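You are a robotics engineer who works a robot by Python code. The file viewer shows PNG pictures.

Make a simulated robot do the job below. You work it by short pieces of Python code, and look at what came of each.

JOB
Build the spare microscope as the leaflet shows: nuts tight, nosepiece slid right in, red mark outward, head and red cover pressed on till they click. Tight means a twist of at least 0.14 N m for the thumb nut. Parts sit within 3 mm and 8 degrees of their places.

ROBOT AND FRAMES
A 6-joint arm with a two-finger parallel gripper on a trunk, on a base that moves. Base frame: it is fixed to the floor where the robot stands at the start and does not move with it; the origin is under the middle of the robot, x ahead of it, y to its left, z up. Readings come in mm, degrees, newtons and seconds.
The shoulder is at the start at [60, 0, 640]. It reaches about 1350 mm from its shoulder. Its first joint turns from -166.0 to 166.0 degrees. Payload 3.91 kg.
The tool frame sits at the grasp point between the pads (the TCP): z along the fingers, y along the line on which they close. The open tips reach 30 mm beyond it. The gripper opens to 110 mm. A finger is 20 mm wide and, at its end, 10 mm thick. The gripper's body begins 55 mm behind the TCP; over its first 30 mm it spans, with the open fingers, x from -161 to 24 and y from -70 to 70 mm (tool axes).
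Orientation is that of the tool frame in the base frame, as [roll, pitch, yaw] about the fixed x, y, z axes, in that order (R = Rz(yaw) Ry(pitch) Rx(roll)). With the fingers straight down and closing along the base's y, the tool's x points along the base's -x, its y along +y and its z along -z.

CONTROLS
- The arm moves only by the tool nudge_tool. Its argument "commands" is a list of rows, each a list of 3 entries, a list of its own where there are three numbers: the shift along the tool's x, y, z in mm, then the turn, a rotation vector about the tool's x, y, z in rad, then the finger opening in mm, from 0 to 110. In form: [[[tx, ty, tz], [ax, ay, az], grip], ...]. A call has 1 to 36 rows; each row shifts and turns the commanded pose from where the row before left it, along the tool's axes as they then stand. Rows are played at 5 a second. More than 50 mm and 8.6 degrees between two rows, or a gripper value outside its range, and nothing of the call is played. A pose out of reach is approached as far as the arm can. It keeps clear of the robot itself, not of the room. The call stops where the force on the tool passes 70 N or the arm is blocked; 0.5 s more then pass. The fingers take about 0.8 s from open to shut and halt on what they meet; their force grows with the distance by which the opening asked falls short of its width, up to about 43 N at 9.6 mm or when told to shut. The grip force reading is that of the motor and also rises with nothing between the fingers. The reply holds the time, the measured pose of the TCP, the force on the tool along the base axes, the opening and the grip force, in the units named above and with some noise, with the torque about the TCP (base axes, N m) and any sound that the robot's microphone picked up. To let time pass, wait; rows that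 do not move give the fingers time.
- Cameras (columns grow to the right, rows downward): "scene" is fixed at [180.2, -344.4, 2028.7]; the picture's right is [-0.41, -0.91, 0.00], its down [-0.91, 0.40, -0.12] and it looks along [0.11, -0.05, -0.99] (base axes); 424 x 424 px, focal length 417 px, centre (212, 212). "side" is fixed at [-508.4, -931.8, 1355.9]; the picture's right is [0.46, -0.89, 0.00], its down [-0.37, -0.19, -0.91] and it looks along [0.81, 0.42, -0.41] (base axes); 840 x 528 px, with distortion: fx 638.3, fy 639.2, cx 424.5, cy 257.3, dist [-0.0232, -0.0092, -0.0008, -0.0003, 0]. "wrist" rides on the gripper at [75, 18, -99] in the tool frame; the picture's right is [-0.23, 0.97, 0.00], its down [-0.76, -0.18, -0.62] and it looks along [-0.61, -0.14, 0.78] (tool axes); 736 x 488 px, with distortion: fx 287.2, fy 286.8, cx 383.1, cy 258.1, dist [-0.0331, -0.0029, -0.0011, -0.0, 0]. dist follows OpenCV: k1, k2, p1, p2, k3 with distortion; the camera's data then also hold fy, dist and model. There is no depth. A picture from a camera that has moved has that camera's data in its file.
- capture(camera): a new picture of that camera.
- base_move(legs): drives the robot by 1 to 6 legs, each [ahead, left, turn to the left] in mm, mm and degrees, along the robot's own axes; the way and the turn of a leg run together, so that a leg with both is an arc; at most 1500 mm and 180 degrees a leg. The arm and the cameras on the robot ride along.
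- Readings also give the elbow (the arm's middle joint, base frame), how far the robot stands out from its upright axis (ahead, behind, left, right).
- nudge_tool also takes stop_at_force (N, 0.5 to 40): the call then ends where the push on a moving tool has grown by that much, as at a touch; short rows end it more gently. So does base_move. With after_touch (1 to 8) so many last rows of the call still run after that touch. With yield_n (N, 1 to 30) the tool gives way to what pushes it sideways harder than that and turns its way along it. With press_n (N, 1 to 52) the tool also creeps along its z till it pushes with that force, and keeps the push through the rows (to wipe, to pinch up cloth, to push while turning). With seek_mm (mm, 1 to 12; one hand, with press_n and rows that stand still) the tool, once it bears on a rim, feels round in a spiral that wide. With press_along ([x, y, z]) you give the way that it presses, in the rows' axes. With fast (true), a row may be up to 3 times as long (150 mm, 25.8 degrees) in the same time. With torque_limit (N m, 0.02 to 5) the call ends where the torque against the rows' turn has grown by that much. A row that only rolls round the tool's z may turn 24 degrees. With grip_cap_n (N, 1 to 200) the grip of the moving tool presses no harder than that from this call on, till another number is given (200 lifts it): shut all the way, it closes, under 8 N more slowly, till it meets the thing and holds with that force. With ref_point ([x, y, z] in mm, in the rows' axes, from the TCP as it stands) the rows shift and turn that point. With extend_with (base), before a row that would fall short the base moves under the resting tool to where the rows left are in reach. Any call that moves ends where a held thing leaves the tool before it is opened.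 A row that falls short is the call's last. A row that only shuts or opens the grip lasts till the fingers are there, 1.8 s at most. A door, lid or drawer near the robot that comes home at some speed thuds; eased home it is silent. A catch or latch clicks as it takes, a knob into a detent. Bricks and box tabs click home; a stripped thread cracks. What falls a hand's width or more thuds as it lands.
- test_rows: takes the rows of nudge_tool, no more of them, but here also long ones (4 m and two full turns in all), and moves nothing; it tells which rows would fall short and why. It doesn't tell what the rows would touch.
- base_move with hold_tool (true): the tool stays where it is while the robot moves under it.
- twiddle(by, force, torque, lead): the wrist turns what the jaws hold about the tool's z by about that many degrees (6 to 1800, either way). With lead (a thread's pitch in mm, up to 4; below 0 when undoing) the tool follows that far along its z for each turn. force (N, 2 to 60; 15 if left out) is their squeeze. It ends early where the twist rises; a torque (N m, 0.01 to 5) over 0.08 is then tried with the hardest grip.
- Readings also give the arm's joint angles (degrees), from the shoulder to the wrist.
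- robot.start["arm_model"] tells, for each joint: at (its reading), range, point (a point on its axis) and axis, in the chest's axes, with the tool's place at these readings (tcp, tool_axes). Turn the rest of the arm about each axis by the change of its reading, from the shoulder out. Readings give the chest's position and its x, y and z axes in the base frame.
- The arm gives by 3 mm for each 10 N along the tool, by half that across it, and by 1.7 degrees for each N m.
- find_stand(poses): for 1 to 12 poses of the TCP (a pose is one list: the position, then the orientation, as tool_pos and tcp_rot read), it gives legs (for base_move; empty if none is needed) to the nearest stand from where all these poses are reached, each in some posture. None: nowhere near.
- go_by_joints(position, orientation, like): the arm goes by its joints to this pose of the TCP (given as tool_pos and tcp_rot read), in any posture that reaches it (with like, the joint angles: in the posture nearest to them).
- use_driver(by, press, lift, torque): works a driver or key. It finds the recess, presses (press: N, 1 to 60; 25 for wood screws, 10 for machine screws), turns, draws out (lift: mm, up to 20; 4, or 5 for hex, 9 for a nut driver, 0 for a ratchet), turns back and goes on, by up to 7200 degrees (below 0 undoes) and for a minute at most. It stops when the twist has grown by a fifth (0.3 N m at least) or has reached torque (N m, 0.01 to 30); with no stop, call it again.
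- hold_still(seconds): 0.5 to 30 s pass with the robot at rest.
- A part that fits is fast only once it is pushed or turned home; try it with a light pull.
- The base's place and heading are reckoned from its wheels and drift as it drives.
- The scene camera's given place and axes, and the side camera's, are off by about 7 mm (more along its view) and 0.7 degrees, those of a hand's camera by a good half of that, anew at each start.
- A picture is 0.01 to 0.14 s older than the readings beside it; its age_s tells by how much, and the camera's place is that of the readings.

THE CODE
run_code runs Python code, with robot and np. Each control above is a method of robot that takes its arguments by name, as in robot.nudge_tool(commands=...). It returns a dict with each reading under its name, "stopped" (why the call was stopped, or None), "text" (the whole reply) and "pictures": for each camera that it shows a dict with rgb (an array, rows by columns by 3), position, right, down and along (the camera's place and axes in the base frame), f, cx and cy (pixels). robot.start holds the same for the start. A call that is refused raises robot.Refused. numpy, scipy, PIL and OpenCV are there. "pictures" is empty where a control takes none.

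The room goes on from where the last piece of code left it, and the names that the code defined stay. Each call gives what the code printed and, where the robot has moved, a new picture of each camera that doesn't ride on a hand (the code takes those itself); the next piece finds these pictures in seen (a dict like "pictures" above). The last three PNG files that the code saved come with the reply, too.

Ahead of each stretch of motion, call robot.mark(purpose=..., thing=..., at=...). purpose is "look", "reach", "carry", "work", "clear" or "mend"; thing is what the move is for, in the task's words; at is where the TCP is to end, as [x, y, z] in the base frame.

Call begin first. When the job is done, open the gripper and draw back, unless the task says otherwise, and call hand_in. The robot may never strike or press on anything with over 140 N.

Request:
begin()

```text
The code runs in /workdir/runs/start0.
t: 0.0
tool_pos: [-198.6, -559.6, 1203.5]
tcp_rot: [179.8, 0.0, -180.0]
ft_force: [-0.4, 0.4, -0.1]
moment: [0.0, 0.04, -0.01]
opening: 110.1
gripper_force: 0.1
joint angles: [115.0, 4.8, 0.0, 70.5, 0.0, 104.6, -114.9]
elbow: [18.6, -85.5, 1227.0]
robot x, y, heading: [0.0, -0.1, -0.1]
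stands out: [305.0, 305.0, 305.0, 629.0]
chest position: [59.9, -1.2, 639.3]
chest axes: [[1.0, 0.0, 0.0001], [0.0, 1.0, 0.0022], [-0.0001, -0.0022, 1.0]]
at 0 s; pictures: scene, side
```

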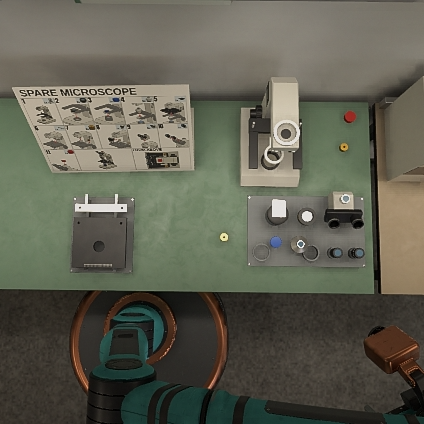

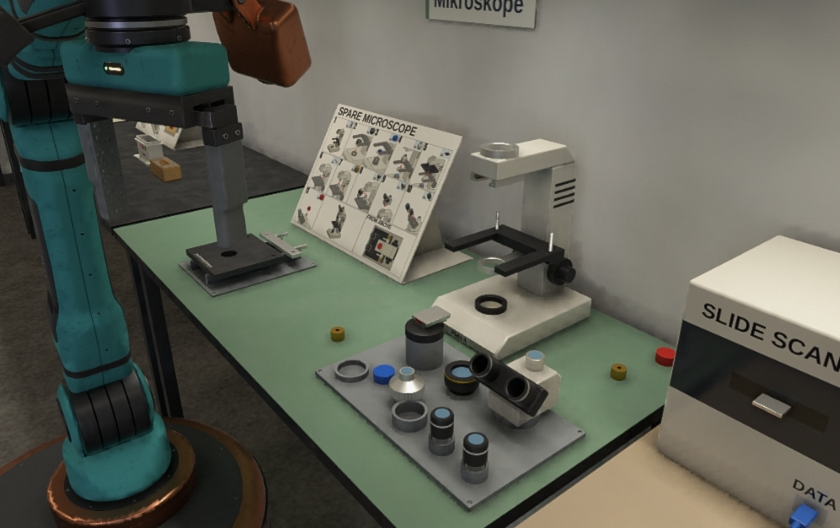

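```python
import numpy as np, cv2
from PIL import Image
print(robot.start.keys())
print(robot.start['arm_model'])
for k,v in robot.start['pictures'].items():
    print(k,{a:b for a,b in v.items() if a!='rgb'})
def save(a,name,crop=None,s=1):
    if crop is not None:
        x0,y0,x1,y1=crop; a=a[y0:y1,x0:x1]
    if s!=1: a=cv2.resize(a,None,fx=s,fy=s,interpolation=cv2.INTER_CUBIC)
    Image.fromarray(a).save(name)
P=robot.start['pictures']
save(P['scene']['rgb'],'a.png',None,3)
save(P['side']['rgb'],'b.png',(280,90,480,300),5)
r=robot.capture(camera='wrist')
print(r['text'])
w=r['pictures']['wrist'];print({a:b for a,b in w.items() if a!='rgb'})
save(w['rgb'],'c.png',None,1.5)
```

```text
dict_keys(['stopped', 'text', 't', 'tool_pos', 'tcp_rot', 'ft_force', 'moment', 'opening', 'gripper_force', 'joint angles', 'elbow', 'robot x, y, heading', 'stands out', 'chest position', 'chest axes', 'pictures', 'arm_model'])
{'at': [114.95, 4.84, 0.0, 70.5, 0.02, 104.59, -114.94], 'range': [[-164.0, 164.0], [-84.0, 118.0], [0.0, 0.0], [2.0, 147.0], [-164.0, 164.0], [-115.0, 115.0], [-172.0, 172.0]], 'point': [[0.0, 1.1, -149.5], [0.0, 1.4, 0.5], [-6.3, -11.8, 177.8], [-40.5, -84.5, 587.5], [-107.0, -227.3, 676.9], [-258.9, -553.4, 771.7], [-258.9, -553.7, 701.7]], 'axis': [[-0.0001, -0.0022, -1.0], [0.9067, -0.4219, 0.0009], [0.0, 0.0, 0.0], [0.9067, -0.4219, 0.0009], [-0.4081, -0.8766, 0.255], [0.9067, -0.4218, 0.0012], [-0.0002, -0.0034, -1.0]], 'slides': [False, False, False, False, False, False, False], 'tcp': [-258.9, -554.1, 566.7], 'tool_axes': [[-1.0, 0.0001, 0.0002], [0.0001, 1.0, -0.0034], [-0.0002, -0.0034, -1.0]]}
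scene {'position': array([ 180.2, -344.4, 2028.7]), 'right': array([-0.4053, -0.9142,  0.    ]), 'down': array([-0.908 ,  0.4026, -0.1158]), 'along': array([ 0.1059, -0.0469, -0.9933]), 'f': 417.1, 'cx': 212.0, 'cy': 212.0, 'age_s': 0.098}
wrist {'position': array([-273.3, -541.6, 1303. ]), 'right': array([0.2278, 0.9737, 0.0022]), 'down': array([ 0.761 , -0.1794,  0.6234]), 'along': array([ 0.6074, -0.1403, -0.7819]), 'f': 287.2, 'cx': 383.1, 'cy': 258.1, 'fy': 286.8, 'dist': array([-0.0331, -0.0029, -0.0011, -0.    ,  0.    ]), 'model': 'radial', 'age_s': 0.099}
side {'position': array([-508.4, -931.8, 1355.9]), 'right': array([ 0.4619, -0.8869,  0.    ]), 'down': array([-0.3665, -0.1908, -0.9107]), 'along': array([ 0.8077,  0.4206, -0.4132]), 'f': 638.3, 'cx': 424.5, 'cy': 257.3, 'fy': 639.2, 'dist': array([-0.0232, -0.0092, -0.0008, -0.0003,  0.    ]), 'model': 'radial', 'age_s': 0.109}
taken
{'position': array([-273.3, -541.6, 1303. ]), 'right': array([0.2278, 0.9737, 0.0022]), 'down': array([ 0.761 , -0.1794,  0.6234]), 'along': array([ 0.6074, -0.1403, -0.7819]), 'f': 287.2, 'cx': 383.1, 'cy': 258.1, 'fy': 286.8, 'dist': array([-0.0331, -0.0029, -0.0011, -0.    ,  0.    ]), 'model': 'radial', 'age_s': 0.099}
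at 0 s; pictures: a.png, b.png, c.png
```

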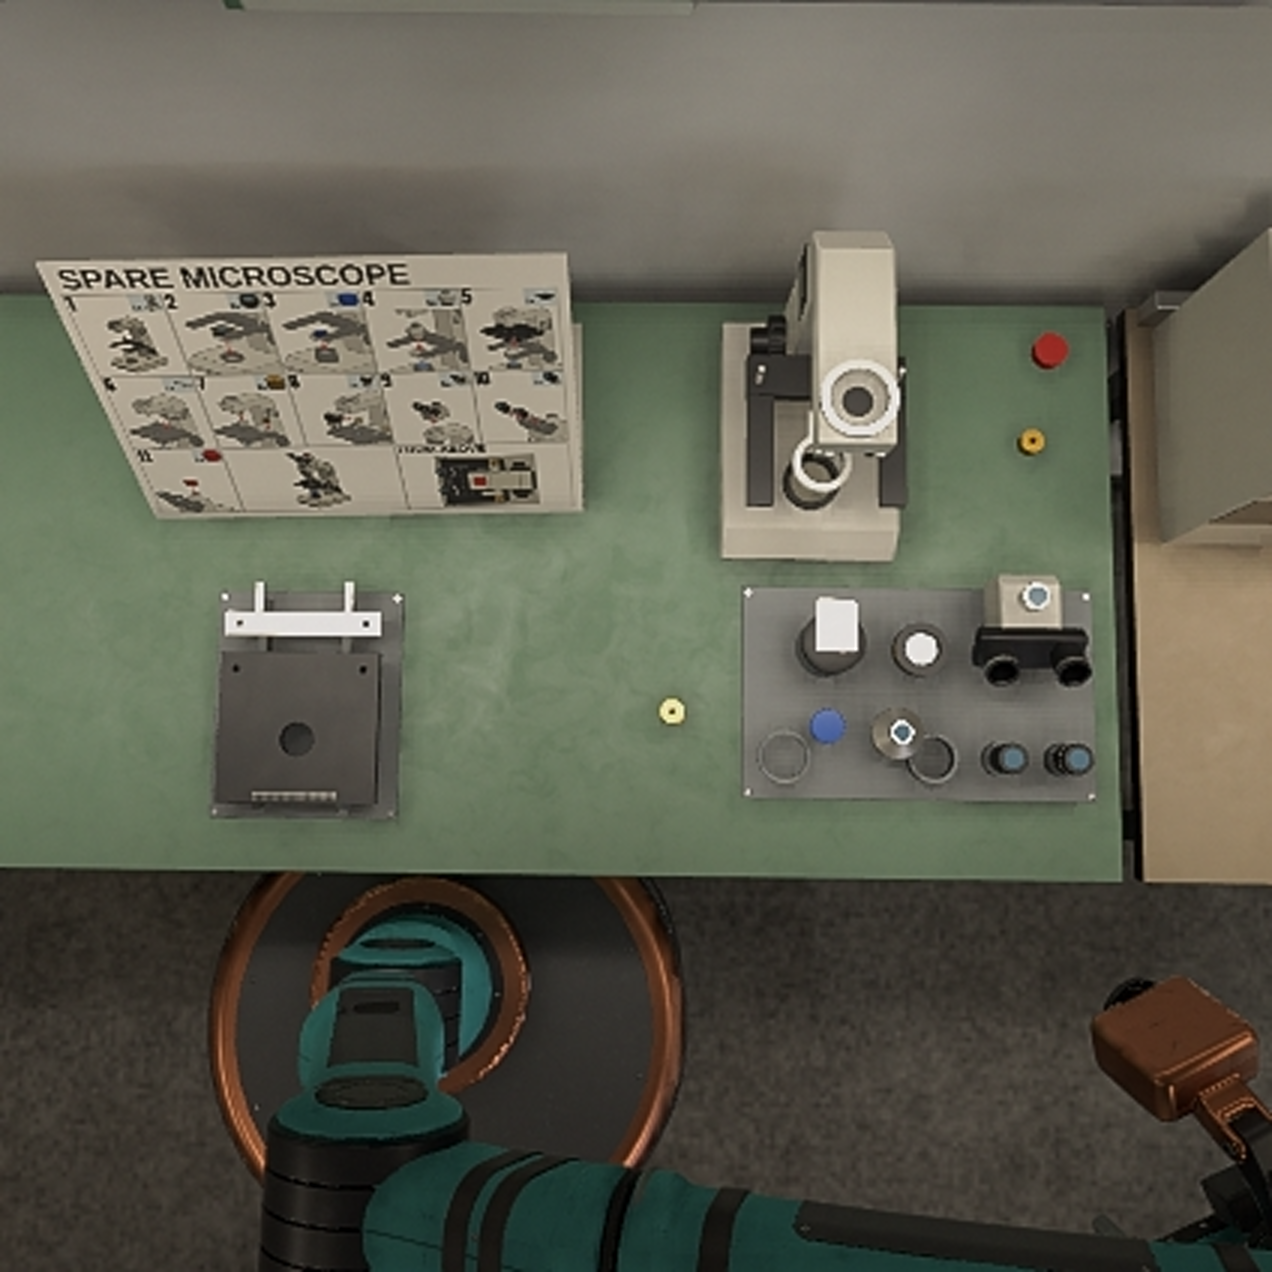

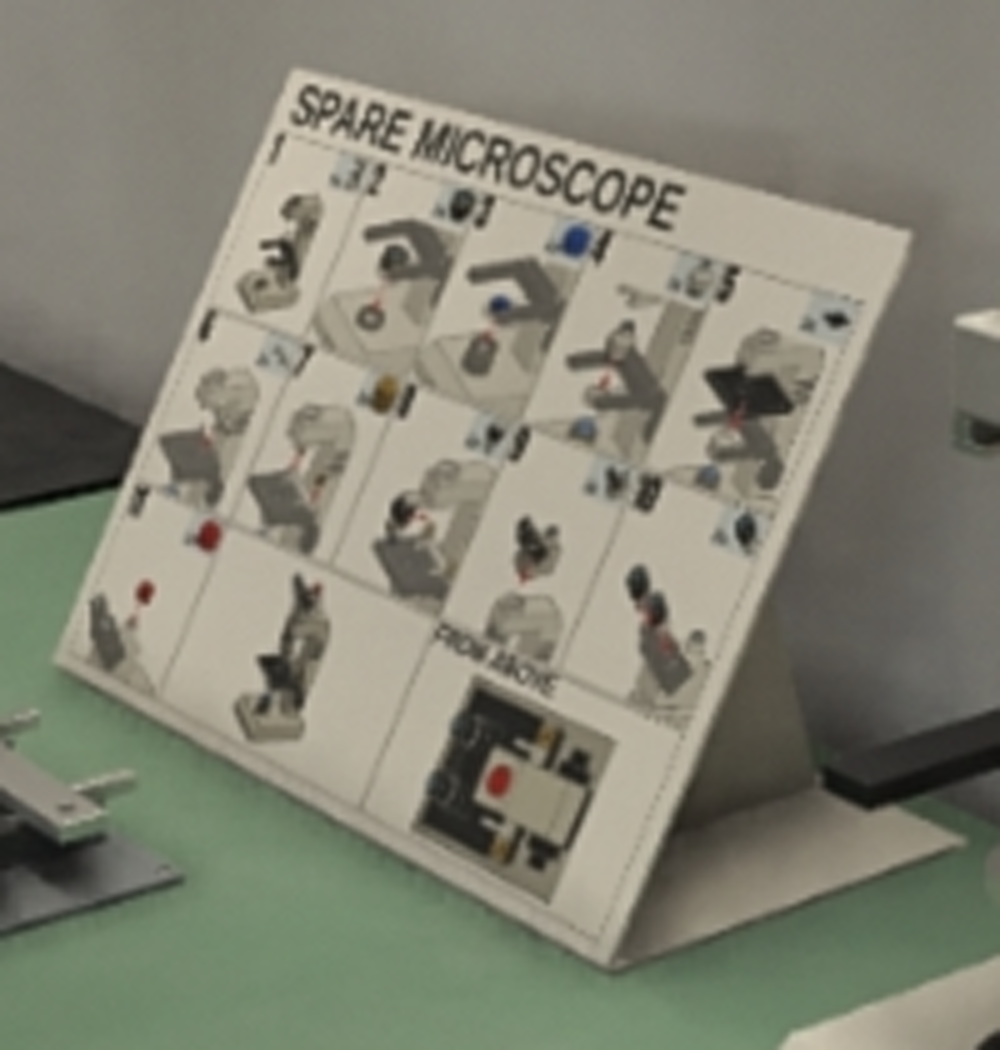

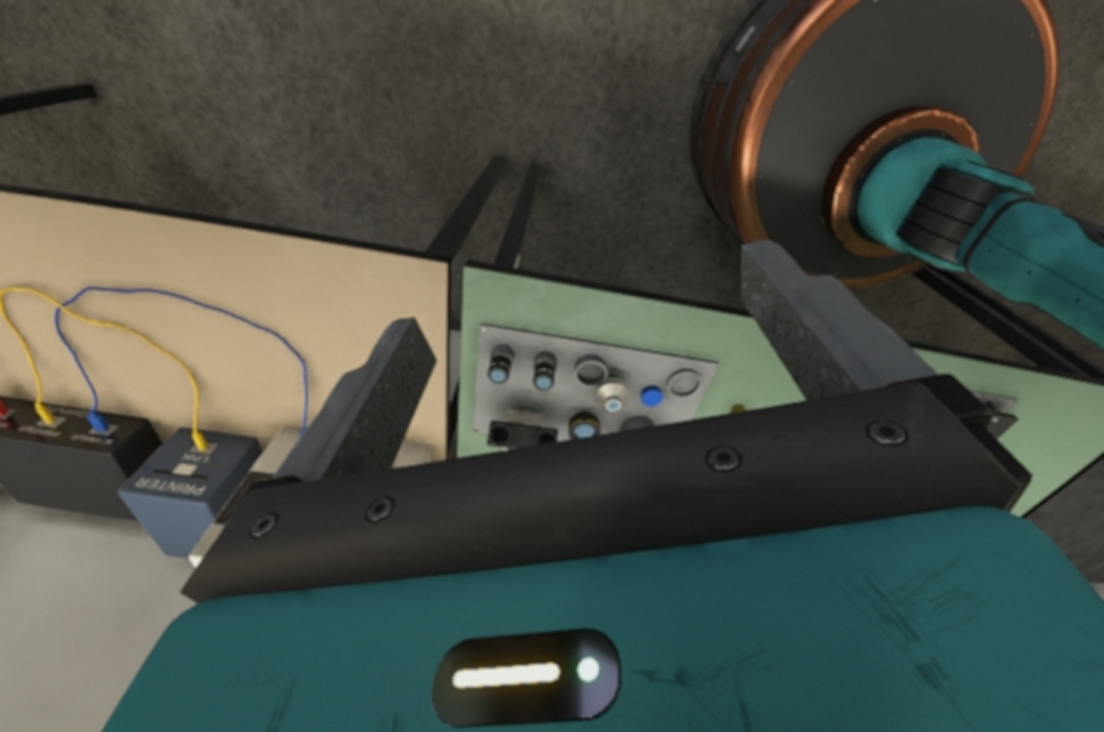

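```python
def cap(cam,n=1):
    ims=[]
    for i in range(n):
        p=robot.capture(camera=cam)['pictures'][cam]; ims.append(p['rgb'].astype(float))
    p=dict(p); p['rgb']=np.clip(np.mean(ims,0)+.5,0,255).astype(np.uint8); return p
S0=cap('side',8); C0=cap('scene',8)
save(S0['rgb'],'a.png',(300,290,600,520),4)
save(S0['rgb'],'b.png',(410,120,690,390),4)
save(S0['rgb'],'c.png',(30,0,350,310),3.5)
```

```text
at 0 s; pictures: a.png, b.png, c.png
```

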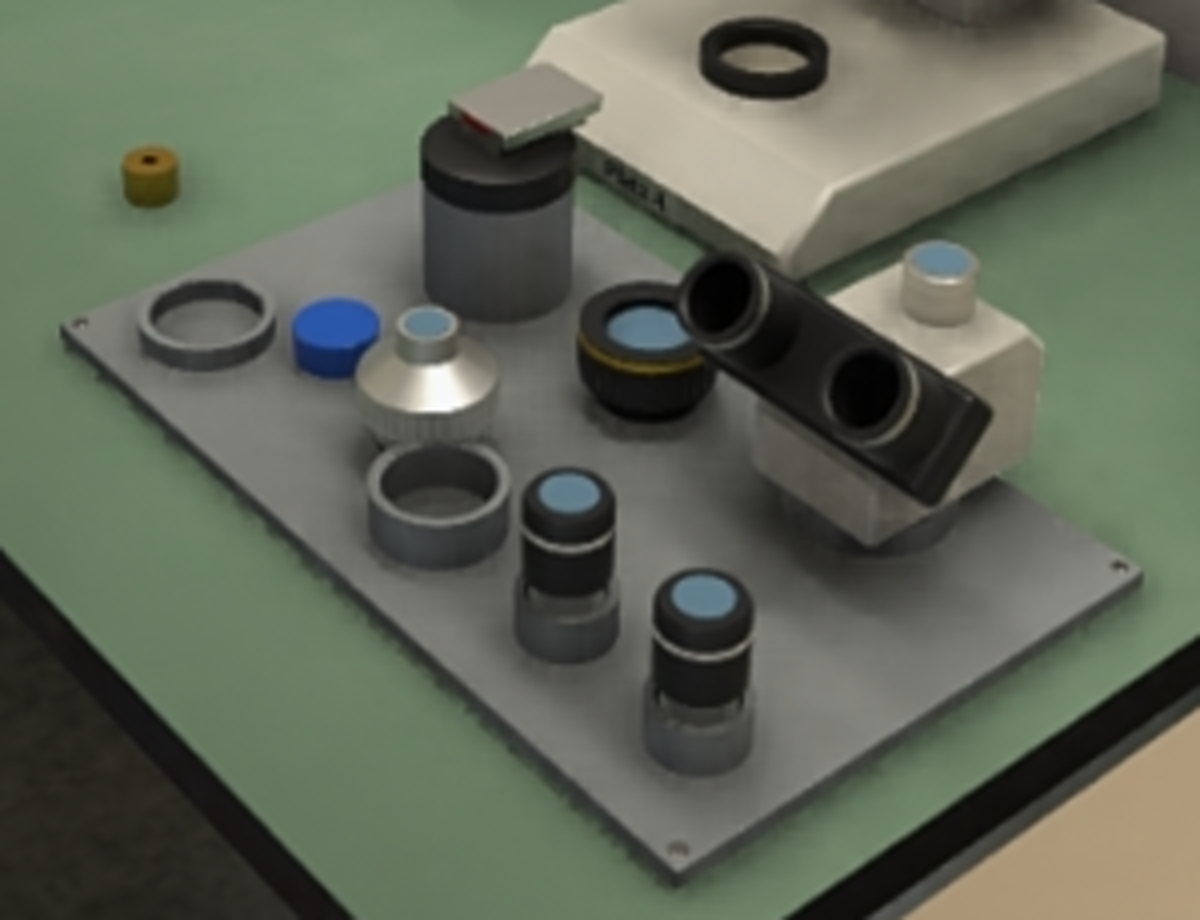

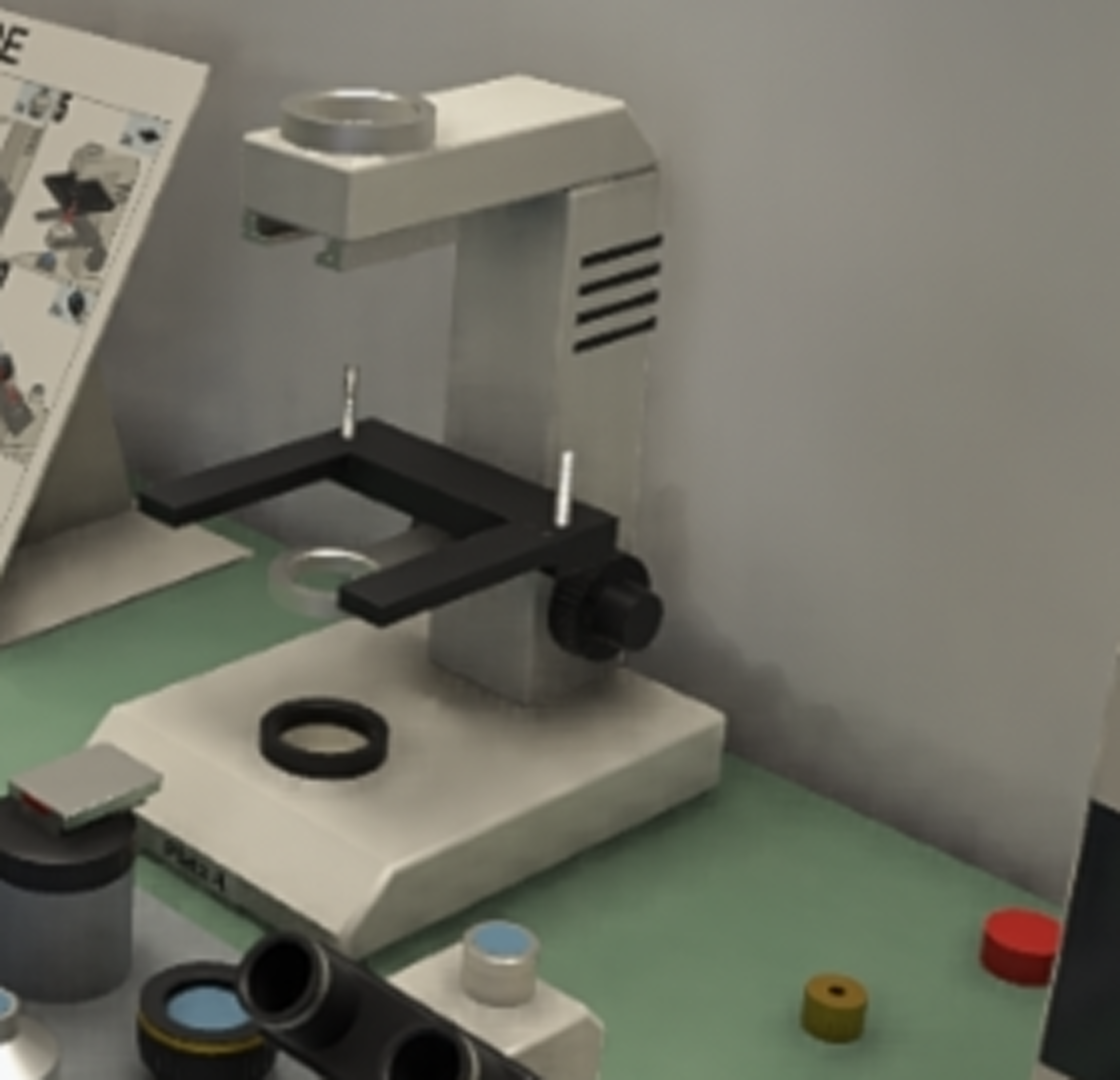

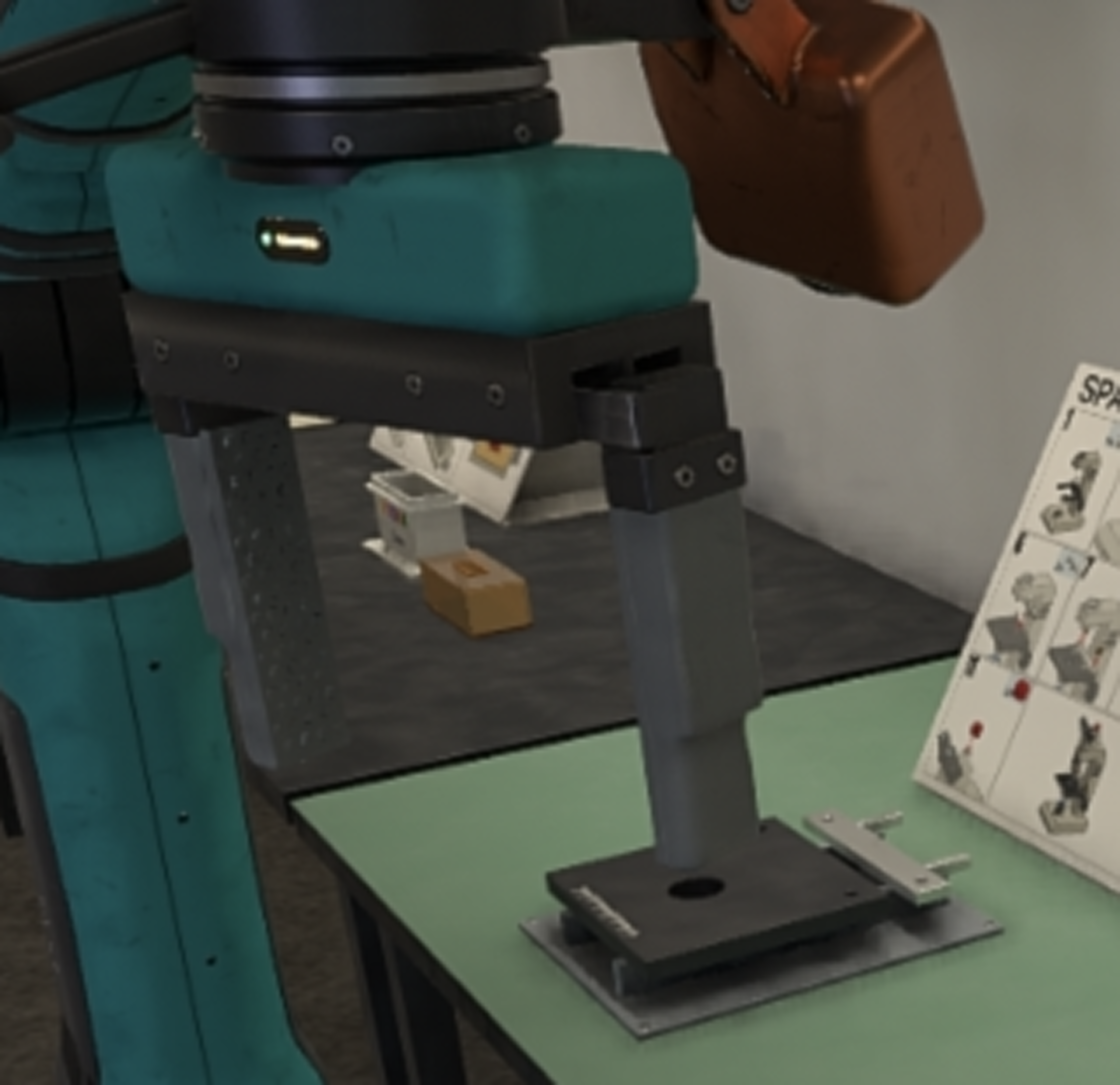

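```python
from scipy.spatial.transform import Rotation as Rot
from scipy.optimize import least_squares
np.set_printoptions(precision=2,suppress=True,linewidth=150)
def camR(p):
    M=np.array([p['right'],p['down'],p['along']],float); U,_,Vt=np.linalg.svd(M); return U@Vt
def camK(p): return np.array([[p['f'],0,p['cx']],[0,p.get('fy',p['f']),p['cy']],[0,0,1.]])
def camD(p): return np.array(p.get('dist',np.zeros(5)),float)
def proj(p,X):
    X=np.atleast_2d(np.array(X,float)); Y=(X-p['position'])@camR(p).T
    uv,_=cv2.projectPoints(Y,np.zeros(3),np.zeros(3),camK(p),camD(p)); return uv.reshape(-1,2)
def ray(p,uv):
    n=cv2.undistortPointsIter(np.array([[uv]],float),camK(p),camD(p),None,None,(3,50,1e-9)).ravel()
    d=camR(p).T@np.array([n[0],n[1],1]); return d/np.linalg.norm(d)
def onz(p,uv,z):
    d=ray(p,uv); o=p['position']; return o+d*(z-o[2])/d[2]
def tri(*obs):
    A=np.zeros((3,3));b=np.zeros(3)
    for p,uv in obs:
        d=ray(p,uv);M=np.eye(3)-np.outer(d,d);A+=M;b+=M@p['position']
    X=np.linalg.solve(A,b)
    return X,[float(np.linalg.norm(np.cross(X-p['position'],ray(p,uv)))) for p,uv in obs]
sc=lambda x,y:((x+.5)/3-.5,(y+.5)/3-.5)
sa=lambda x,y:(300+(x+.5)/4-.5,290+(y+.5)/4-.5)
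sb=lambda x,y:(410+(x+.5)/4-.5,120+(y+.5)/4-.5)
s3=lambda x,y:(30+(x+.5)/3.5-.5,(y+.5)/3.5-.5)
pts={'nut1':(sc(672,711),sa(150,159)),'nut2':(sc(1032,441),sb(836,990)),'red':(sc(1051,350),sb(1025,932)),
'blue':(sc(828,725),sa(337,321)),'cond':(sc(902,732),sa(428,322)),'lamp':(sc(921,648),sa(648,326)),
'ep1':(sc(1012,758),sa(568,493)),'ep2':(sc(1076,759),sa(703,596)),'port':(sc(1037,596),sa(940,259)),
'trayFL':(sc(748,792),sa(80,322)),'trayFR':(sc(1091,796),sa(679,850)),'trayBR':(sc(1086,597),sa(1120,567)),
'topring':(sc(860,398),sb(358,107)),'condring':(sc(820,463),sb(327,570)),'lampring':(sc(812,480),sb(324,727)),
'studL':(sc(762,368),sb(351,368)),'studR':(sc(903,370),sb(567,453)),'nose':(sc(837,624),sa(527,102)),
'stagehole':(sc(296,739),s3(696,887)),'stageR':(sc(363,670),s3(851,893)),'barR':(sc(366,624),s3(925,882)),'barL':(sc(240,623),s3(827,818)),
'leafTL':(sc(37,262),(280+293/5,90+68/5)),'leafTR':(sc(567,254),(280+912/5,90+232/5)),'leafBR':(sc(582,511),(280+612/5,90+968/5)),'leafBL':(sc(158,517),(280+55/5,90+660/5)),
'tubeL':(sc(1001,670),sa(722,298)),'tubeR':(sc(1073,671),sa(868,393))}
X0={}
for k,(a,b) in pts.items():
    X,e=tri((C0,a),(S0,b)); X0[k]=X; print(k,X,np.round(e[0],1))
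print(proj(S0,[w['position'],robot.start['tool_pos']]))
print(proj(C0,[w['position'],robot.start['tool_pos']]))
```

```text
nut1 [ 225.04 -397.58  821.35] 7.1
nut2 [ 325.38 -828.79  823.88] 8.0
red [ 401.15 -885.77  822.96] 9.2
blue [ 152.59 -528.64  828.3 ] 6.5
cond [ 120.26 -583.55  864.79] 5.6
lamp [ 183.67 -637.7   842.2 ] 6.9
ep1 [  57.89 -666.    866.94] 5.2
ep2 [  33.59 -720.18  866.82] 4.5
port [ 184.16 -739.83  900.45] 6.6
trayFL [ 124.92 -433.78  814.23] 6.2
trayFR [ -10.57 -734.19  815.9 ] 4.7
trayBR [ 164.6  -813.05  816.79] 6.5
topring [ 371.05 -606.62 1116.85] 7.4
condring [ 370.96 -603.8   927.13] 8.0
lampring [ 371.08 -606.42  856.39] 8.7
studL [ 457.05 -578.81  981.47] 9.5
studR [ 406.54 -688.9   981.92] 9.4
nose [ 234.24 -564.8   887.71] 7.5
stagehole [342.74 -59.35 840.23] 8.9
stageR [ 377.87 -142.24  840.1 ] 8.9
barR [ 419.03 -161.16  834.71] 8.5
barL [467.59 -49.91 835.79] 10.1
leafTL [ 746.61  -63.79 1067.01] 11.7
leafTR [ 581.55 -455.04 1069.71] 9.7
leafBR [ 443.35 -396.95  807.32] 7.6
leafBL [605.66  -6.96 807.05] 11.4
tubeL [ 136.41 -682.72  895.81] 5.9
tubeR [ 109.34 -741.86  896.21] 5.8
[[ 26.21  68.25]
 [171.29 195.16]]
[[434.66 466.67]
 [397.03 398.4 ]]
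at 0 s; pictures: none, as the robot has not moved
```

```python
g=(255*(S0['rgb']/255.)**0.6).astype(np.uint8)
save(g,'a.png',(0,0,330,260),4)
g=(255*(C0['rgb']/255.)**0.6).astype(np.uint8)
save(g,'b.png',(230,60,390,280),6)
def rect(p,c4,Wd=1275,H=900):
    Hm=cv2.getPerspectiveTransform(np.float32(c4),np.float32([[0,0],[Wd,0],[Wd,H],[0,H]]))
    return cv2.warpPerspective(p['rgb'],Hm,(Wd,H),flags=cv2.INTER_CUBIC)
save(rect(C0,[pts[k][0] for k in ['leafTL','leafTR','leafBR','leafBL']]),'c.png')
for q in [(0,868),(1120,879),(1105,308),(0,296)]: print(onz(C0,sc(*q),808))
```

```text
[354.15 248.47 808.  ]
[ -91.64 -731.31  808.  ]
[ 424.93 -971.57  808.  ]
[890.59  47.51 808.  ]
at 0 s; pictures: a.png, b.png, c.png
```

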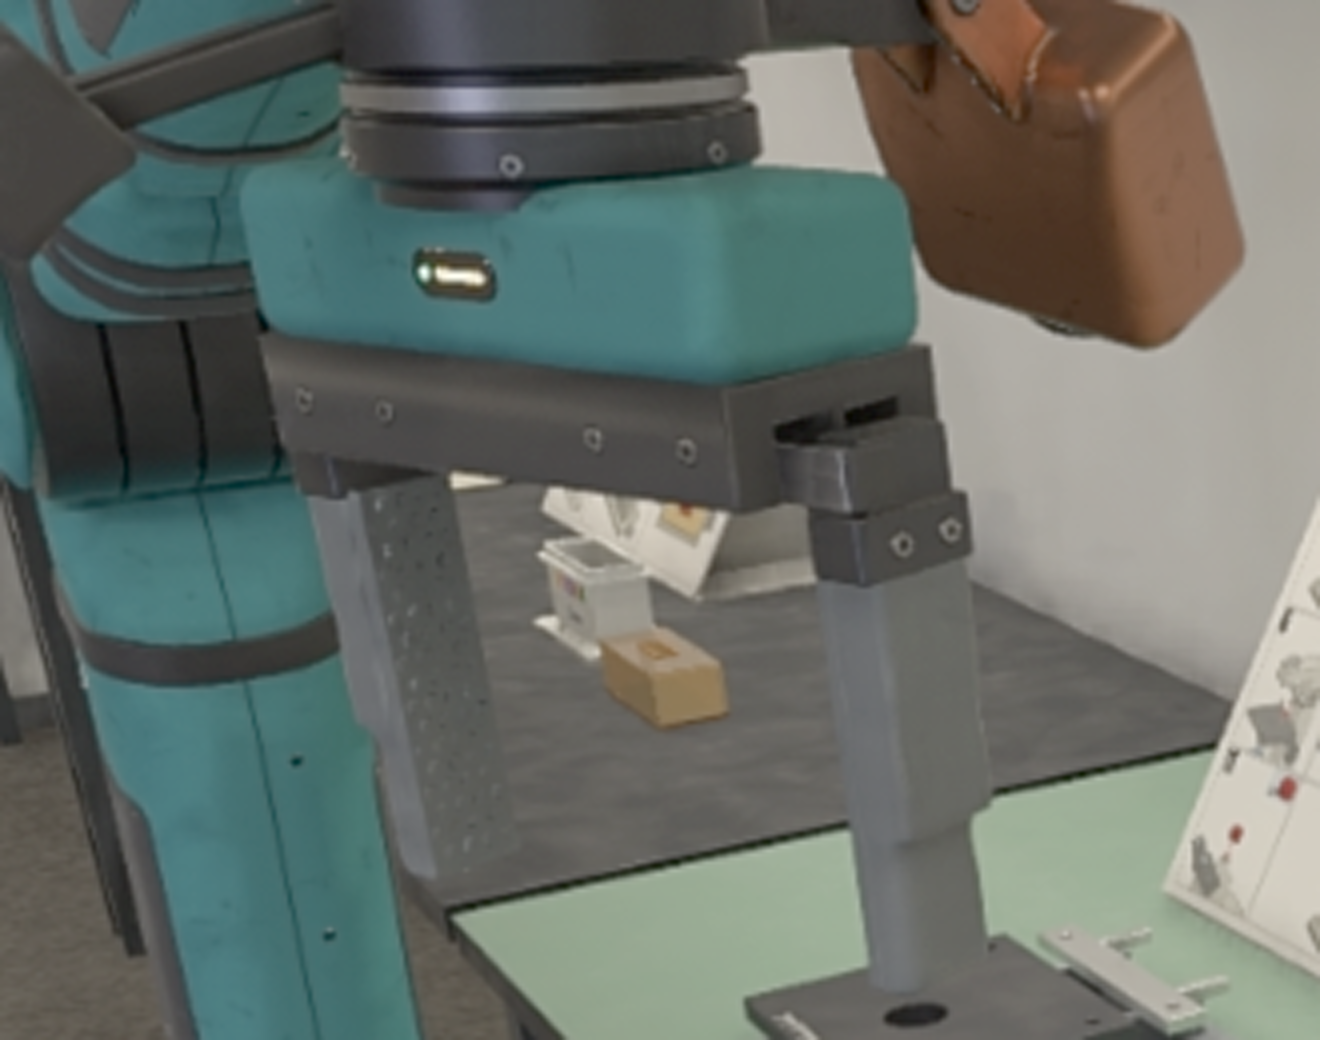

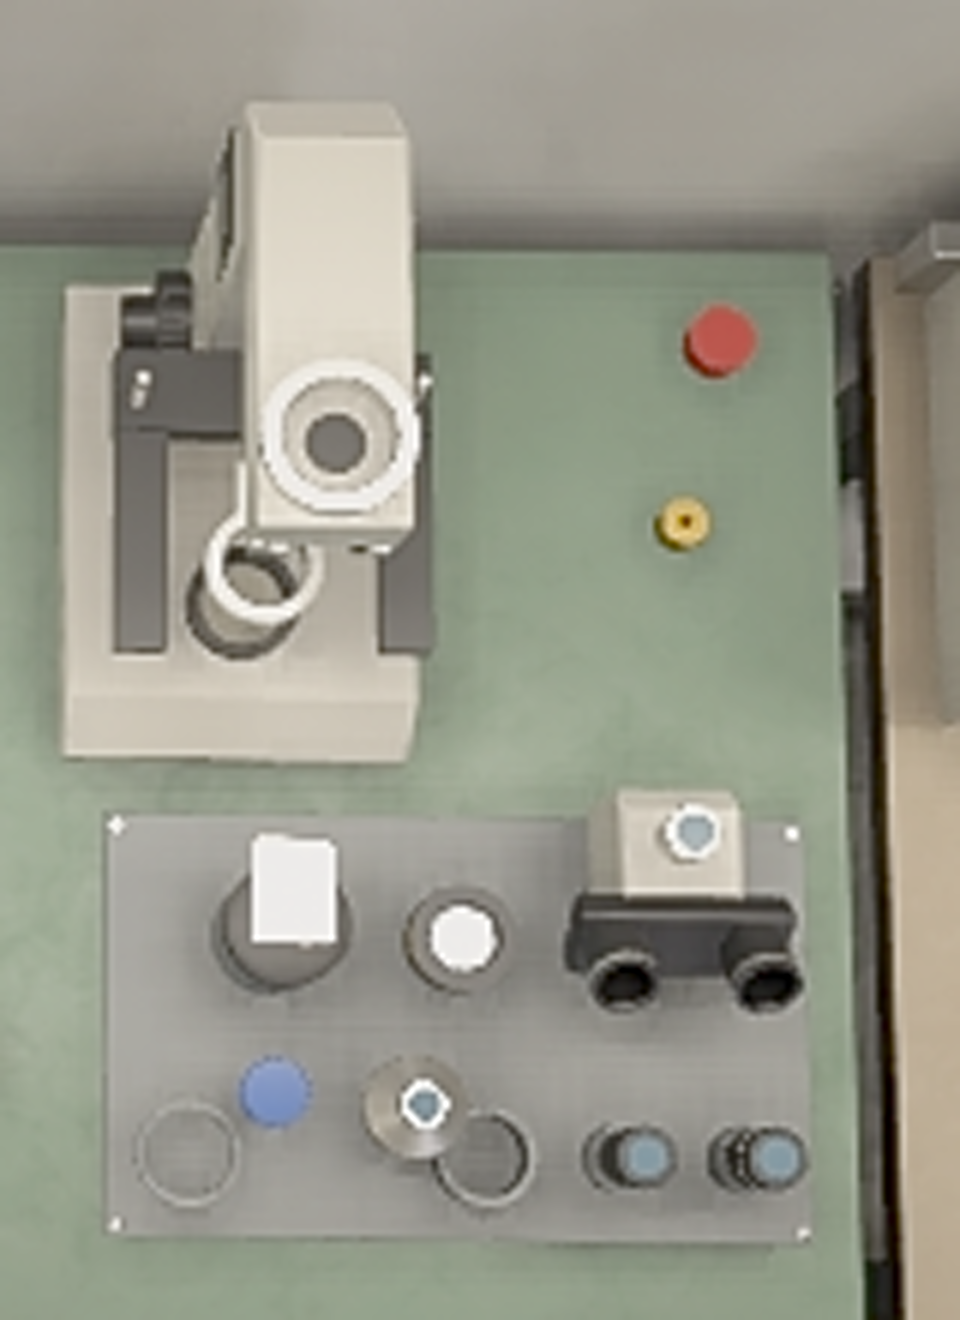

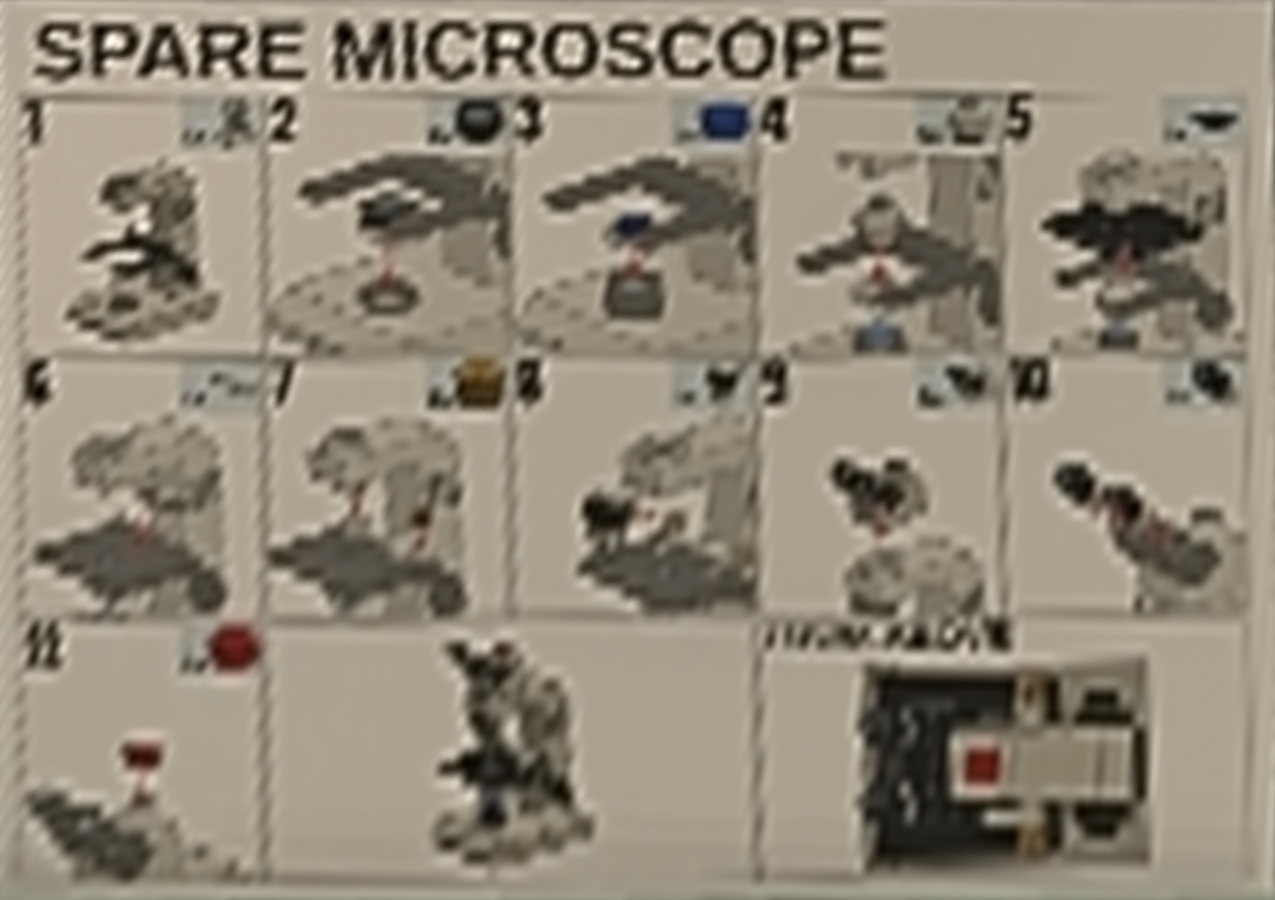

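```python
YAW=-24.5
RT=Rot.from_euler('z',YAW,degrees=True).as_matrix()   # table frame -> base frame
toT=lambda X:np.array(X,float)@RT
toB=lambda X:np.array(X,float)@RT.T
def picT(p):
    q=dict(p)
    for k in ['position','right','down','along']: q[k]=toT(p[k])
    return q
ST=picT(S0);CT=picT(C0)
for k in X0: print(k,toT(X0[k]))
def poseT(r): return toT(r['tool_pos']),RT.T@Rot.from_euler('xyz',r['tcp_rot'],degrees=True).as_matrix()
def view(p,name,crop=None,s=4,gam=1.0,marks=(),lines=(),grid=10):
    a=p['rgb'] if isinstance(p,dict) else p
    if crop is None: crop=(0,0,a.shape[1],a.shape[0])
    x0,y0,x1,y1=[int(v) for v in crop]; x0=max(x0,0);y0=max(y0,0)
    a=(255*(a[y0:y1,x0:x1]/255.)**gam).astype(np.uint8)
    a=np.ascontiguousarray(cv2.resize(a,None,fx=s,fy=s,interpolation=cv2.INTER_CUBIC))
    f=lambda uv:((np.array(uv,float)-[x0,y0]+.5)*s-.5)
    for L in lines:
        cv2.polylines(a,[np.round(np.clip(f(L),-9000,9000)*16).astype(np.int32)],False,(255,0,255),1,cv2.LINE_AA,4)
    for m in marks:
        cv2.circle(a,tuple(int(v) for v in np.round(np.clip(f(m),-9000,9000)*16)),40,(255,0,0),1,cv2.LINE_AA,4)
    if grid:
        for x in range(-(-x0//grid)*grid,x1,grid):
            X=int(f((x,0))[0]);cv2.line(a,(X,0),(X,6),(255,255,0),1)
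            if x%(2*grid)==0: cv2.putText(a,str(x),(X-12,18),0,.4,(255,255,0),1)
        for y in range(-(-y0//grid)*grid,y1,grid):
            Y=int(f((0,y))[1]);cv2.line(a,(0,Y),(6,Y),(255,255,0),1)
            if y%(2*grid)==0: cv2.putText(a,str(y),(8,Y+4),0,.4,(255,255,0),1)
    if name: Image.fromarray(a).save(name)
    return a
Z=lambda x0,y0,s:(lambda x,y:(x0+(x+.5)/s-.5,y0+(y+.5)/s-.5))
view(ST,'a.png',(435,195,595,325),7,.55)
view(ST,'b.png',(455,125,595,225),8,.9)
view(CT,'c.png',(340,305,424,424),9,.5)
```

```text
nut1 [ 369.65 -268.46  821.35]
nut2 [ 639.77 -619.23  823.88]
red [ 732.36 -639.66  822.96]
blue [ 358.07 -417.76  828.3 ]
cond [ 351.42 -481.14  864.79]
lamp [ 431.59 -504.11  842.2 ]
ep1 [ 328.86 -582.03  866.94]
ep2 [ 329.22 -641.41  866.82]
port [ 474.38 -596.84  900.45]
trayFL [ 293.56 -342.92  814.23]
trayFR [ 294.85 -672.47  815.9 ]
trayBR [ 486.95 -671.58  816.79]
topring [ 589.2  -398.13 1116.85]
condring [ 587.95 -395.6   927.13]
lampring [ 589.15 -397.94  856.39]
studL [ 655.92 -337.16  981.47]
studR [ 655.62 -458.29  981.92]
nose [ 447.36 -416.81  887.71]
stagehole [336.49  88.13 840.23]
stageR [402.83  27.27 840.1 ]
barR [448.14  27.12 834.71]
barL [446.19 148.5  835.79]
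leafTL [ 705.84  251.57 1067.01]
leafTR [ 717.89 -172.91 1069.71]
leafBR [ 568.04 -177.36  807.32]
leafBL [554.02 244.83 807.05]
tubeL [ 407.25 -564.68  895.81]
tubeR [ 407.14 -629.72  896.21]
at 0 s; pictures: a.png, b.png, c.png
```

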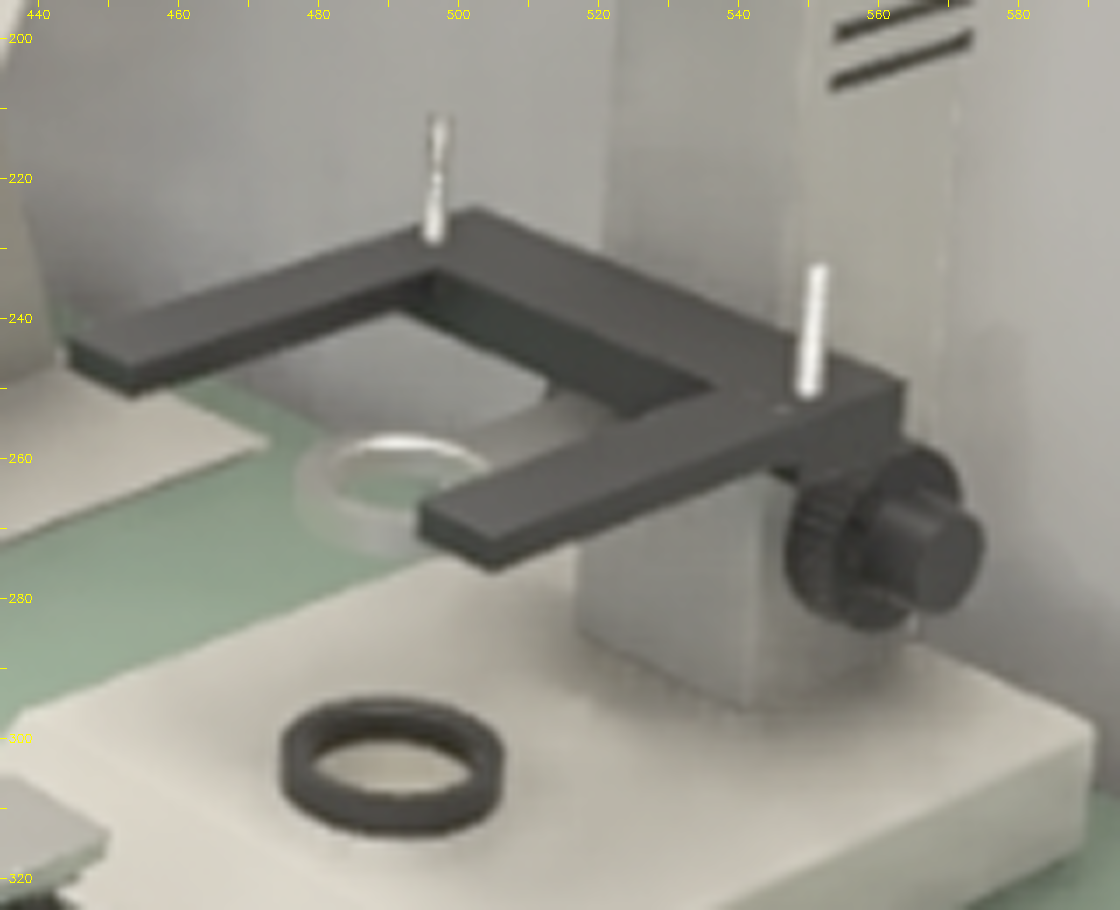

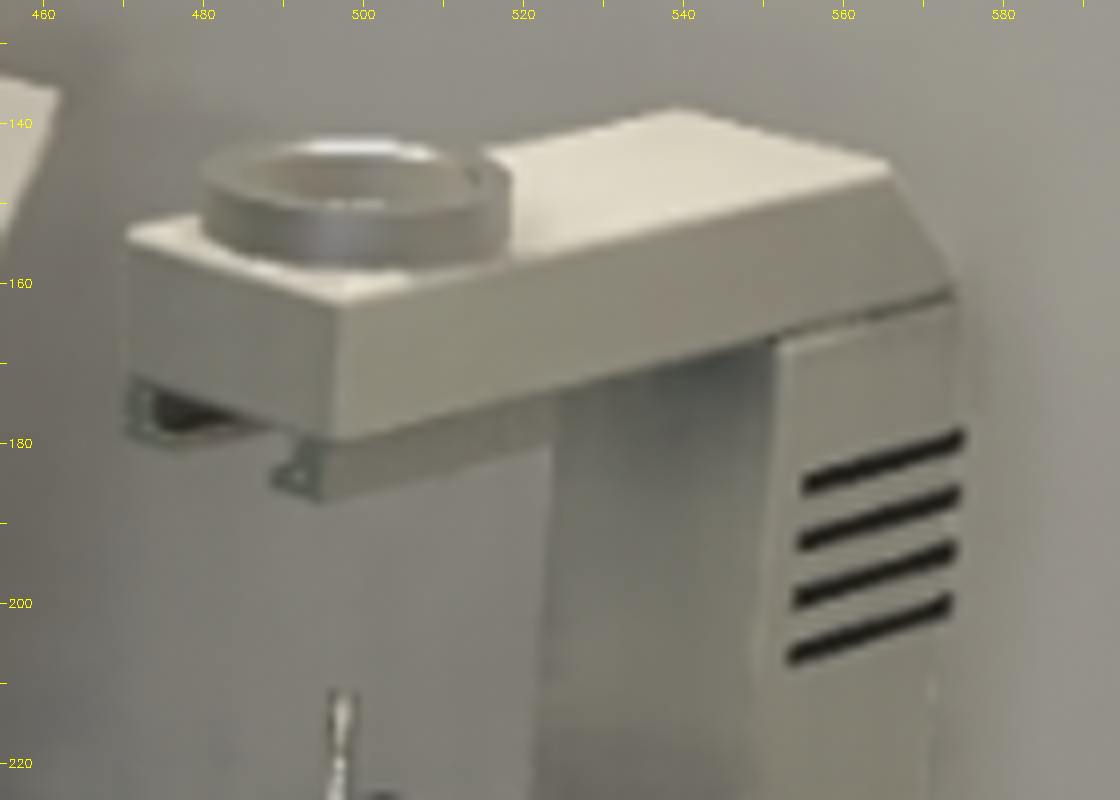

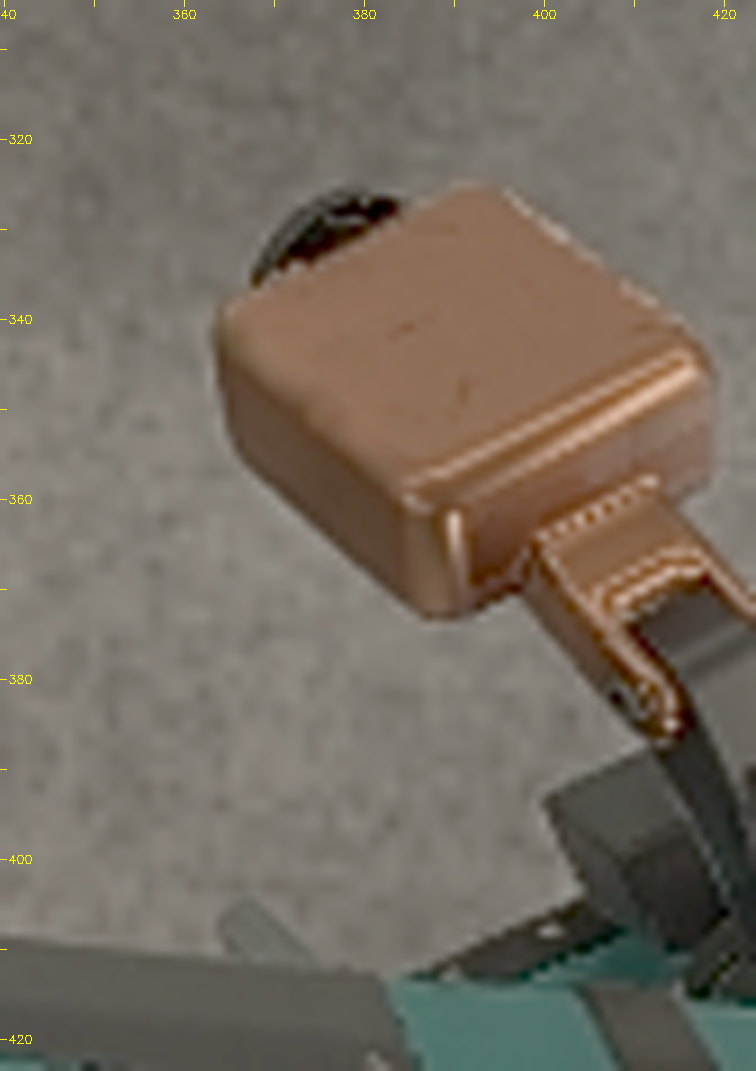

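```python
def onp(p,uv,ax,val):
    d=ray(p,uv); o=p['position']; return o+d*(val-o[ax])/d[ax]
za=Z(435,195,7);zb=Z(455,125,8);zc=Z(340,305,9)
print('studs',onp(ST,za(434,240),1,-337.5),onp(ST,za(440,116),1,-337.5),onp(ST,za(808,394),1,-458.5),onp(ST,za(819,266),1,-458.5))
for n,q in dict(fLL=(68,342),fLR=(133,368),fRL=(420,507),fRR=(495,541),bL=(478,206),bR=(906,381),iL=(436,270),iR=(715,387)).items(): print(n,onp(ST,za(*q),2,948))
print('fork bottom',onp(ST,za(494,571),1,-468),onp(ST,za(495,541),1,-468))
for n,q in dict(l=(295,480),c=(400,481)).items(): print('cr',n,onp(ST,za(*q),2,927))
for n,q in dict(l=(281,745),r=(505,750),c=(393,747)).items(): print('lr',n,onp(ST,za(*q),2,856))
for n,q in dict(a=(20,712),b=(1094,728),col=(747,708),col2=(578,628)).items(): print('base',n,onp(ST,za(*q),2,846))
for n,q in dict(a=(128,233),b=(342,302),c=(889,168),d=(679,109)).items(): print('top',n,onp(ST,zb(*q),2,1105))
for n,q in dict(a=(342,302),b=(340,440),c=(955,290),d=(783,340)).items(): print('side',n,onp(ST,zb(*q),1,-430))
for n,q in dict(a=(322,503),b=(553,447),c=(322,438)).items(): print('rail',n,onp(ST,zb(*q),1,-426))
p0,R0=poseT(robot.start)
def intool(p,p0,R0):
    q=dict(p); q['position']=(p['position']-p0)@R0
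    for k in ['right','down','along']: q[k]=p[k]@R0
    return q
St=intool(ST,p0,R0);Ct=intool(CT,p0,R0);z4=Z(0,0,4)
print('copper',tri((St,z4(1243,255)),(Ct,zc(478,182))),tri((St,z4(1180,10)),(Ct,zc(700,355))))
for q in [(1143,347),(1243,255),(1180,10),(1100,85)]: print([onp(St,z4(*q),1,y) for y in (-25,-30)])
for q in [(925,270),(855,55)]: print([onp(St,z4(*q),1,y) for y in (25,30)])
print('cam box')
for q in [(135,158),(28,262),(0,30)]: print([onp(St,z4(*q),1,y) for y in (0,5,35)])
print('body')
for q in [(735,510),(930,440),(290,450),(725,390),(930,345),(710,200)]: print(q,onp(St,z4(*q),0,24),onp(St,z4(*q),0,-24))
print('finger')
for q in [(880,985),(990,960),(870,840),(992,802),(822,585),(972,555)]: print(q,onp(St,z4(*q),1,-55),onp(St,z4(*q),1,-65))
print(St['position'])
```

```text
studs [ 643.08 -337.5   950.3 ] [ 643.02 -337.5   982.39] [ 642.51 -458.5   951.59] [ 642.39 -458.5   982.54]
fLL [ 536.   -327.09  948.  ]
fLR [ 538.09 -347.9   948.  ]
fRL [ 538.21 -442.47  948.  ]
fRR [ 539.04 -464.37  948.  ]
bL [ 671.67 -323.7   948.  ]
bR [ 672.04 -461.99  948.  ]
iL [ 634.03 -347.76  948.  ]
iR [ 635.2  -437.49  948.  ]
fork bottom [ 535.5  -468.    943.45] [ 535.28 -468.    950.49]
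cr l [ 557.39 -382.75  927.  ]
cr c [ 575.87 -397.88  927.  ]
lr l [ 560.04 -378.53  856.  ]
lr r [ 599.83 -412.82  856.  ]
lr c [ 580.13 -395.51  856.  ]
base a [ 534.03 -313.2   846.  ]
base b [ 733.62 -480.05  846.  ]
base col [ 675.11 -420.99  846.  ]
base col2 [ 673.67 -364.99  846.  ]
top a [ 546.22 -372.66 1105.  ]
top b [ 545.46 -430.27 1105.  ]
top c [ 694.66 -427.68 1105.  ]
top d [ 697.33 -370.46 1105.  ]
side a [ 545.73 -430.   1104.89]
side b [ 546.88 -430.   1079.27]
side c [ 715.43 -430.   1077.62]
side d [ 664.99 -430.   1076.47]
rail a [ 547.06 -426.   1066.39]
rail b [ 606.84 -426.   1065.32]
rail c [ 546.29 -426.   1078.76]
copper (array([-147.63,  -26.15,  -78.33]), [2.342893762473673, 2.3428937624736856]) (array([-120.46,  -33.65, -128.48]), [0.9170413116351329, 0.9170413116351449])
[array([-109.91,  -25.  ,  -64.28]), array([-103.85,  -30.  ,  -65.57])]
[array([-145.28,  -25.  ,  -78.31]), array([-138.72,  -30.  ,  -79.4 ])]
[array([-129.95,  -25.  , -127.84]), array([-123.61,  -30.  , -128.21])]
[array([-103.51,  -25.  , -115.31]), array([ -97.54,  -30.  , -115.86])]
[array([-102.44,   25.  ,  -77.28]), array([-107.63,   30.  ,  -76.32])]
[array([ -89.91,   25.  , -120.21]), array([ -94.95,   30.  , -119.78])]
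cam box
[array([  77.65,    0.  , -117.06]), array([  74.53,    5.  , -116.57]), array([  55.79,   35.  , -113.61])]
[array([  96.41,    0.  , -105.08]), array([  93.54,    5.  , -104.43]), array([  76.31,   35.  , -100.5 ])]
[array([  92.61,    0.  , -135.07]), array([  89.69,    5.  , -134.82]), array([  72.16,   35.  , -133.31])]
body
(735, 510) [ 24.   -50.4  -60.83] [-24.     3.56 -45.23]
(930, 440) [ 24.   -93.75 -75.96] [-24.   -47.08 -62.9 ]
(290, 450) [ 24.    59.74 -59.94] [-24.   132.2  -44.19]
(725, 390) [ 24.   -52.17 -79.8 ] [-24.     1.49 -67.39]
(930, 345) [ 24.   -95.95 -90.02] [-24.   -49.65 -79.32]
(710, 200) [  24.    -54.94 -108.33] [ -24.     -1.75 -100.71]
finger
(880, 985) [ 12.05 -55.    24.96] [ 21.45 -65.    19.32]
(990, 960) [-15.29 -55.    30.42] [ -5.03 -65.    24.6 ]
(870, 840) [  9.71 -55.    -1.3 ] [ 19.19 -65.    -6.11]
(992, 802) [-20.59 -55.     1.23] [-10.15 -65.    -3.66]
(822, 585) [ 12.47 -55.   -46.58] [ 21.86 -65.   -49.97]
(972, 555) [-22.72 -55.   -43.81] [-12.22 -65.   -47.28]
[ 309.8  -371.67 -153.7 ]
at 0 s; pictures: none, as the robot has not moved
```

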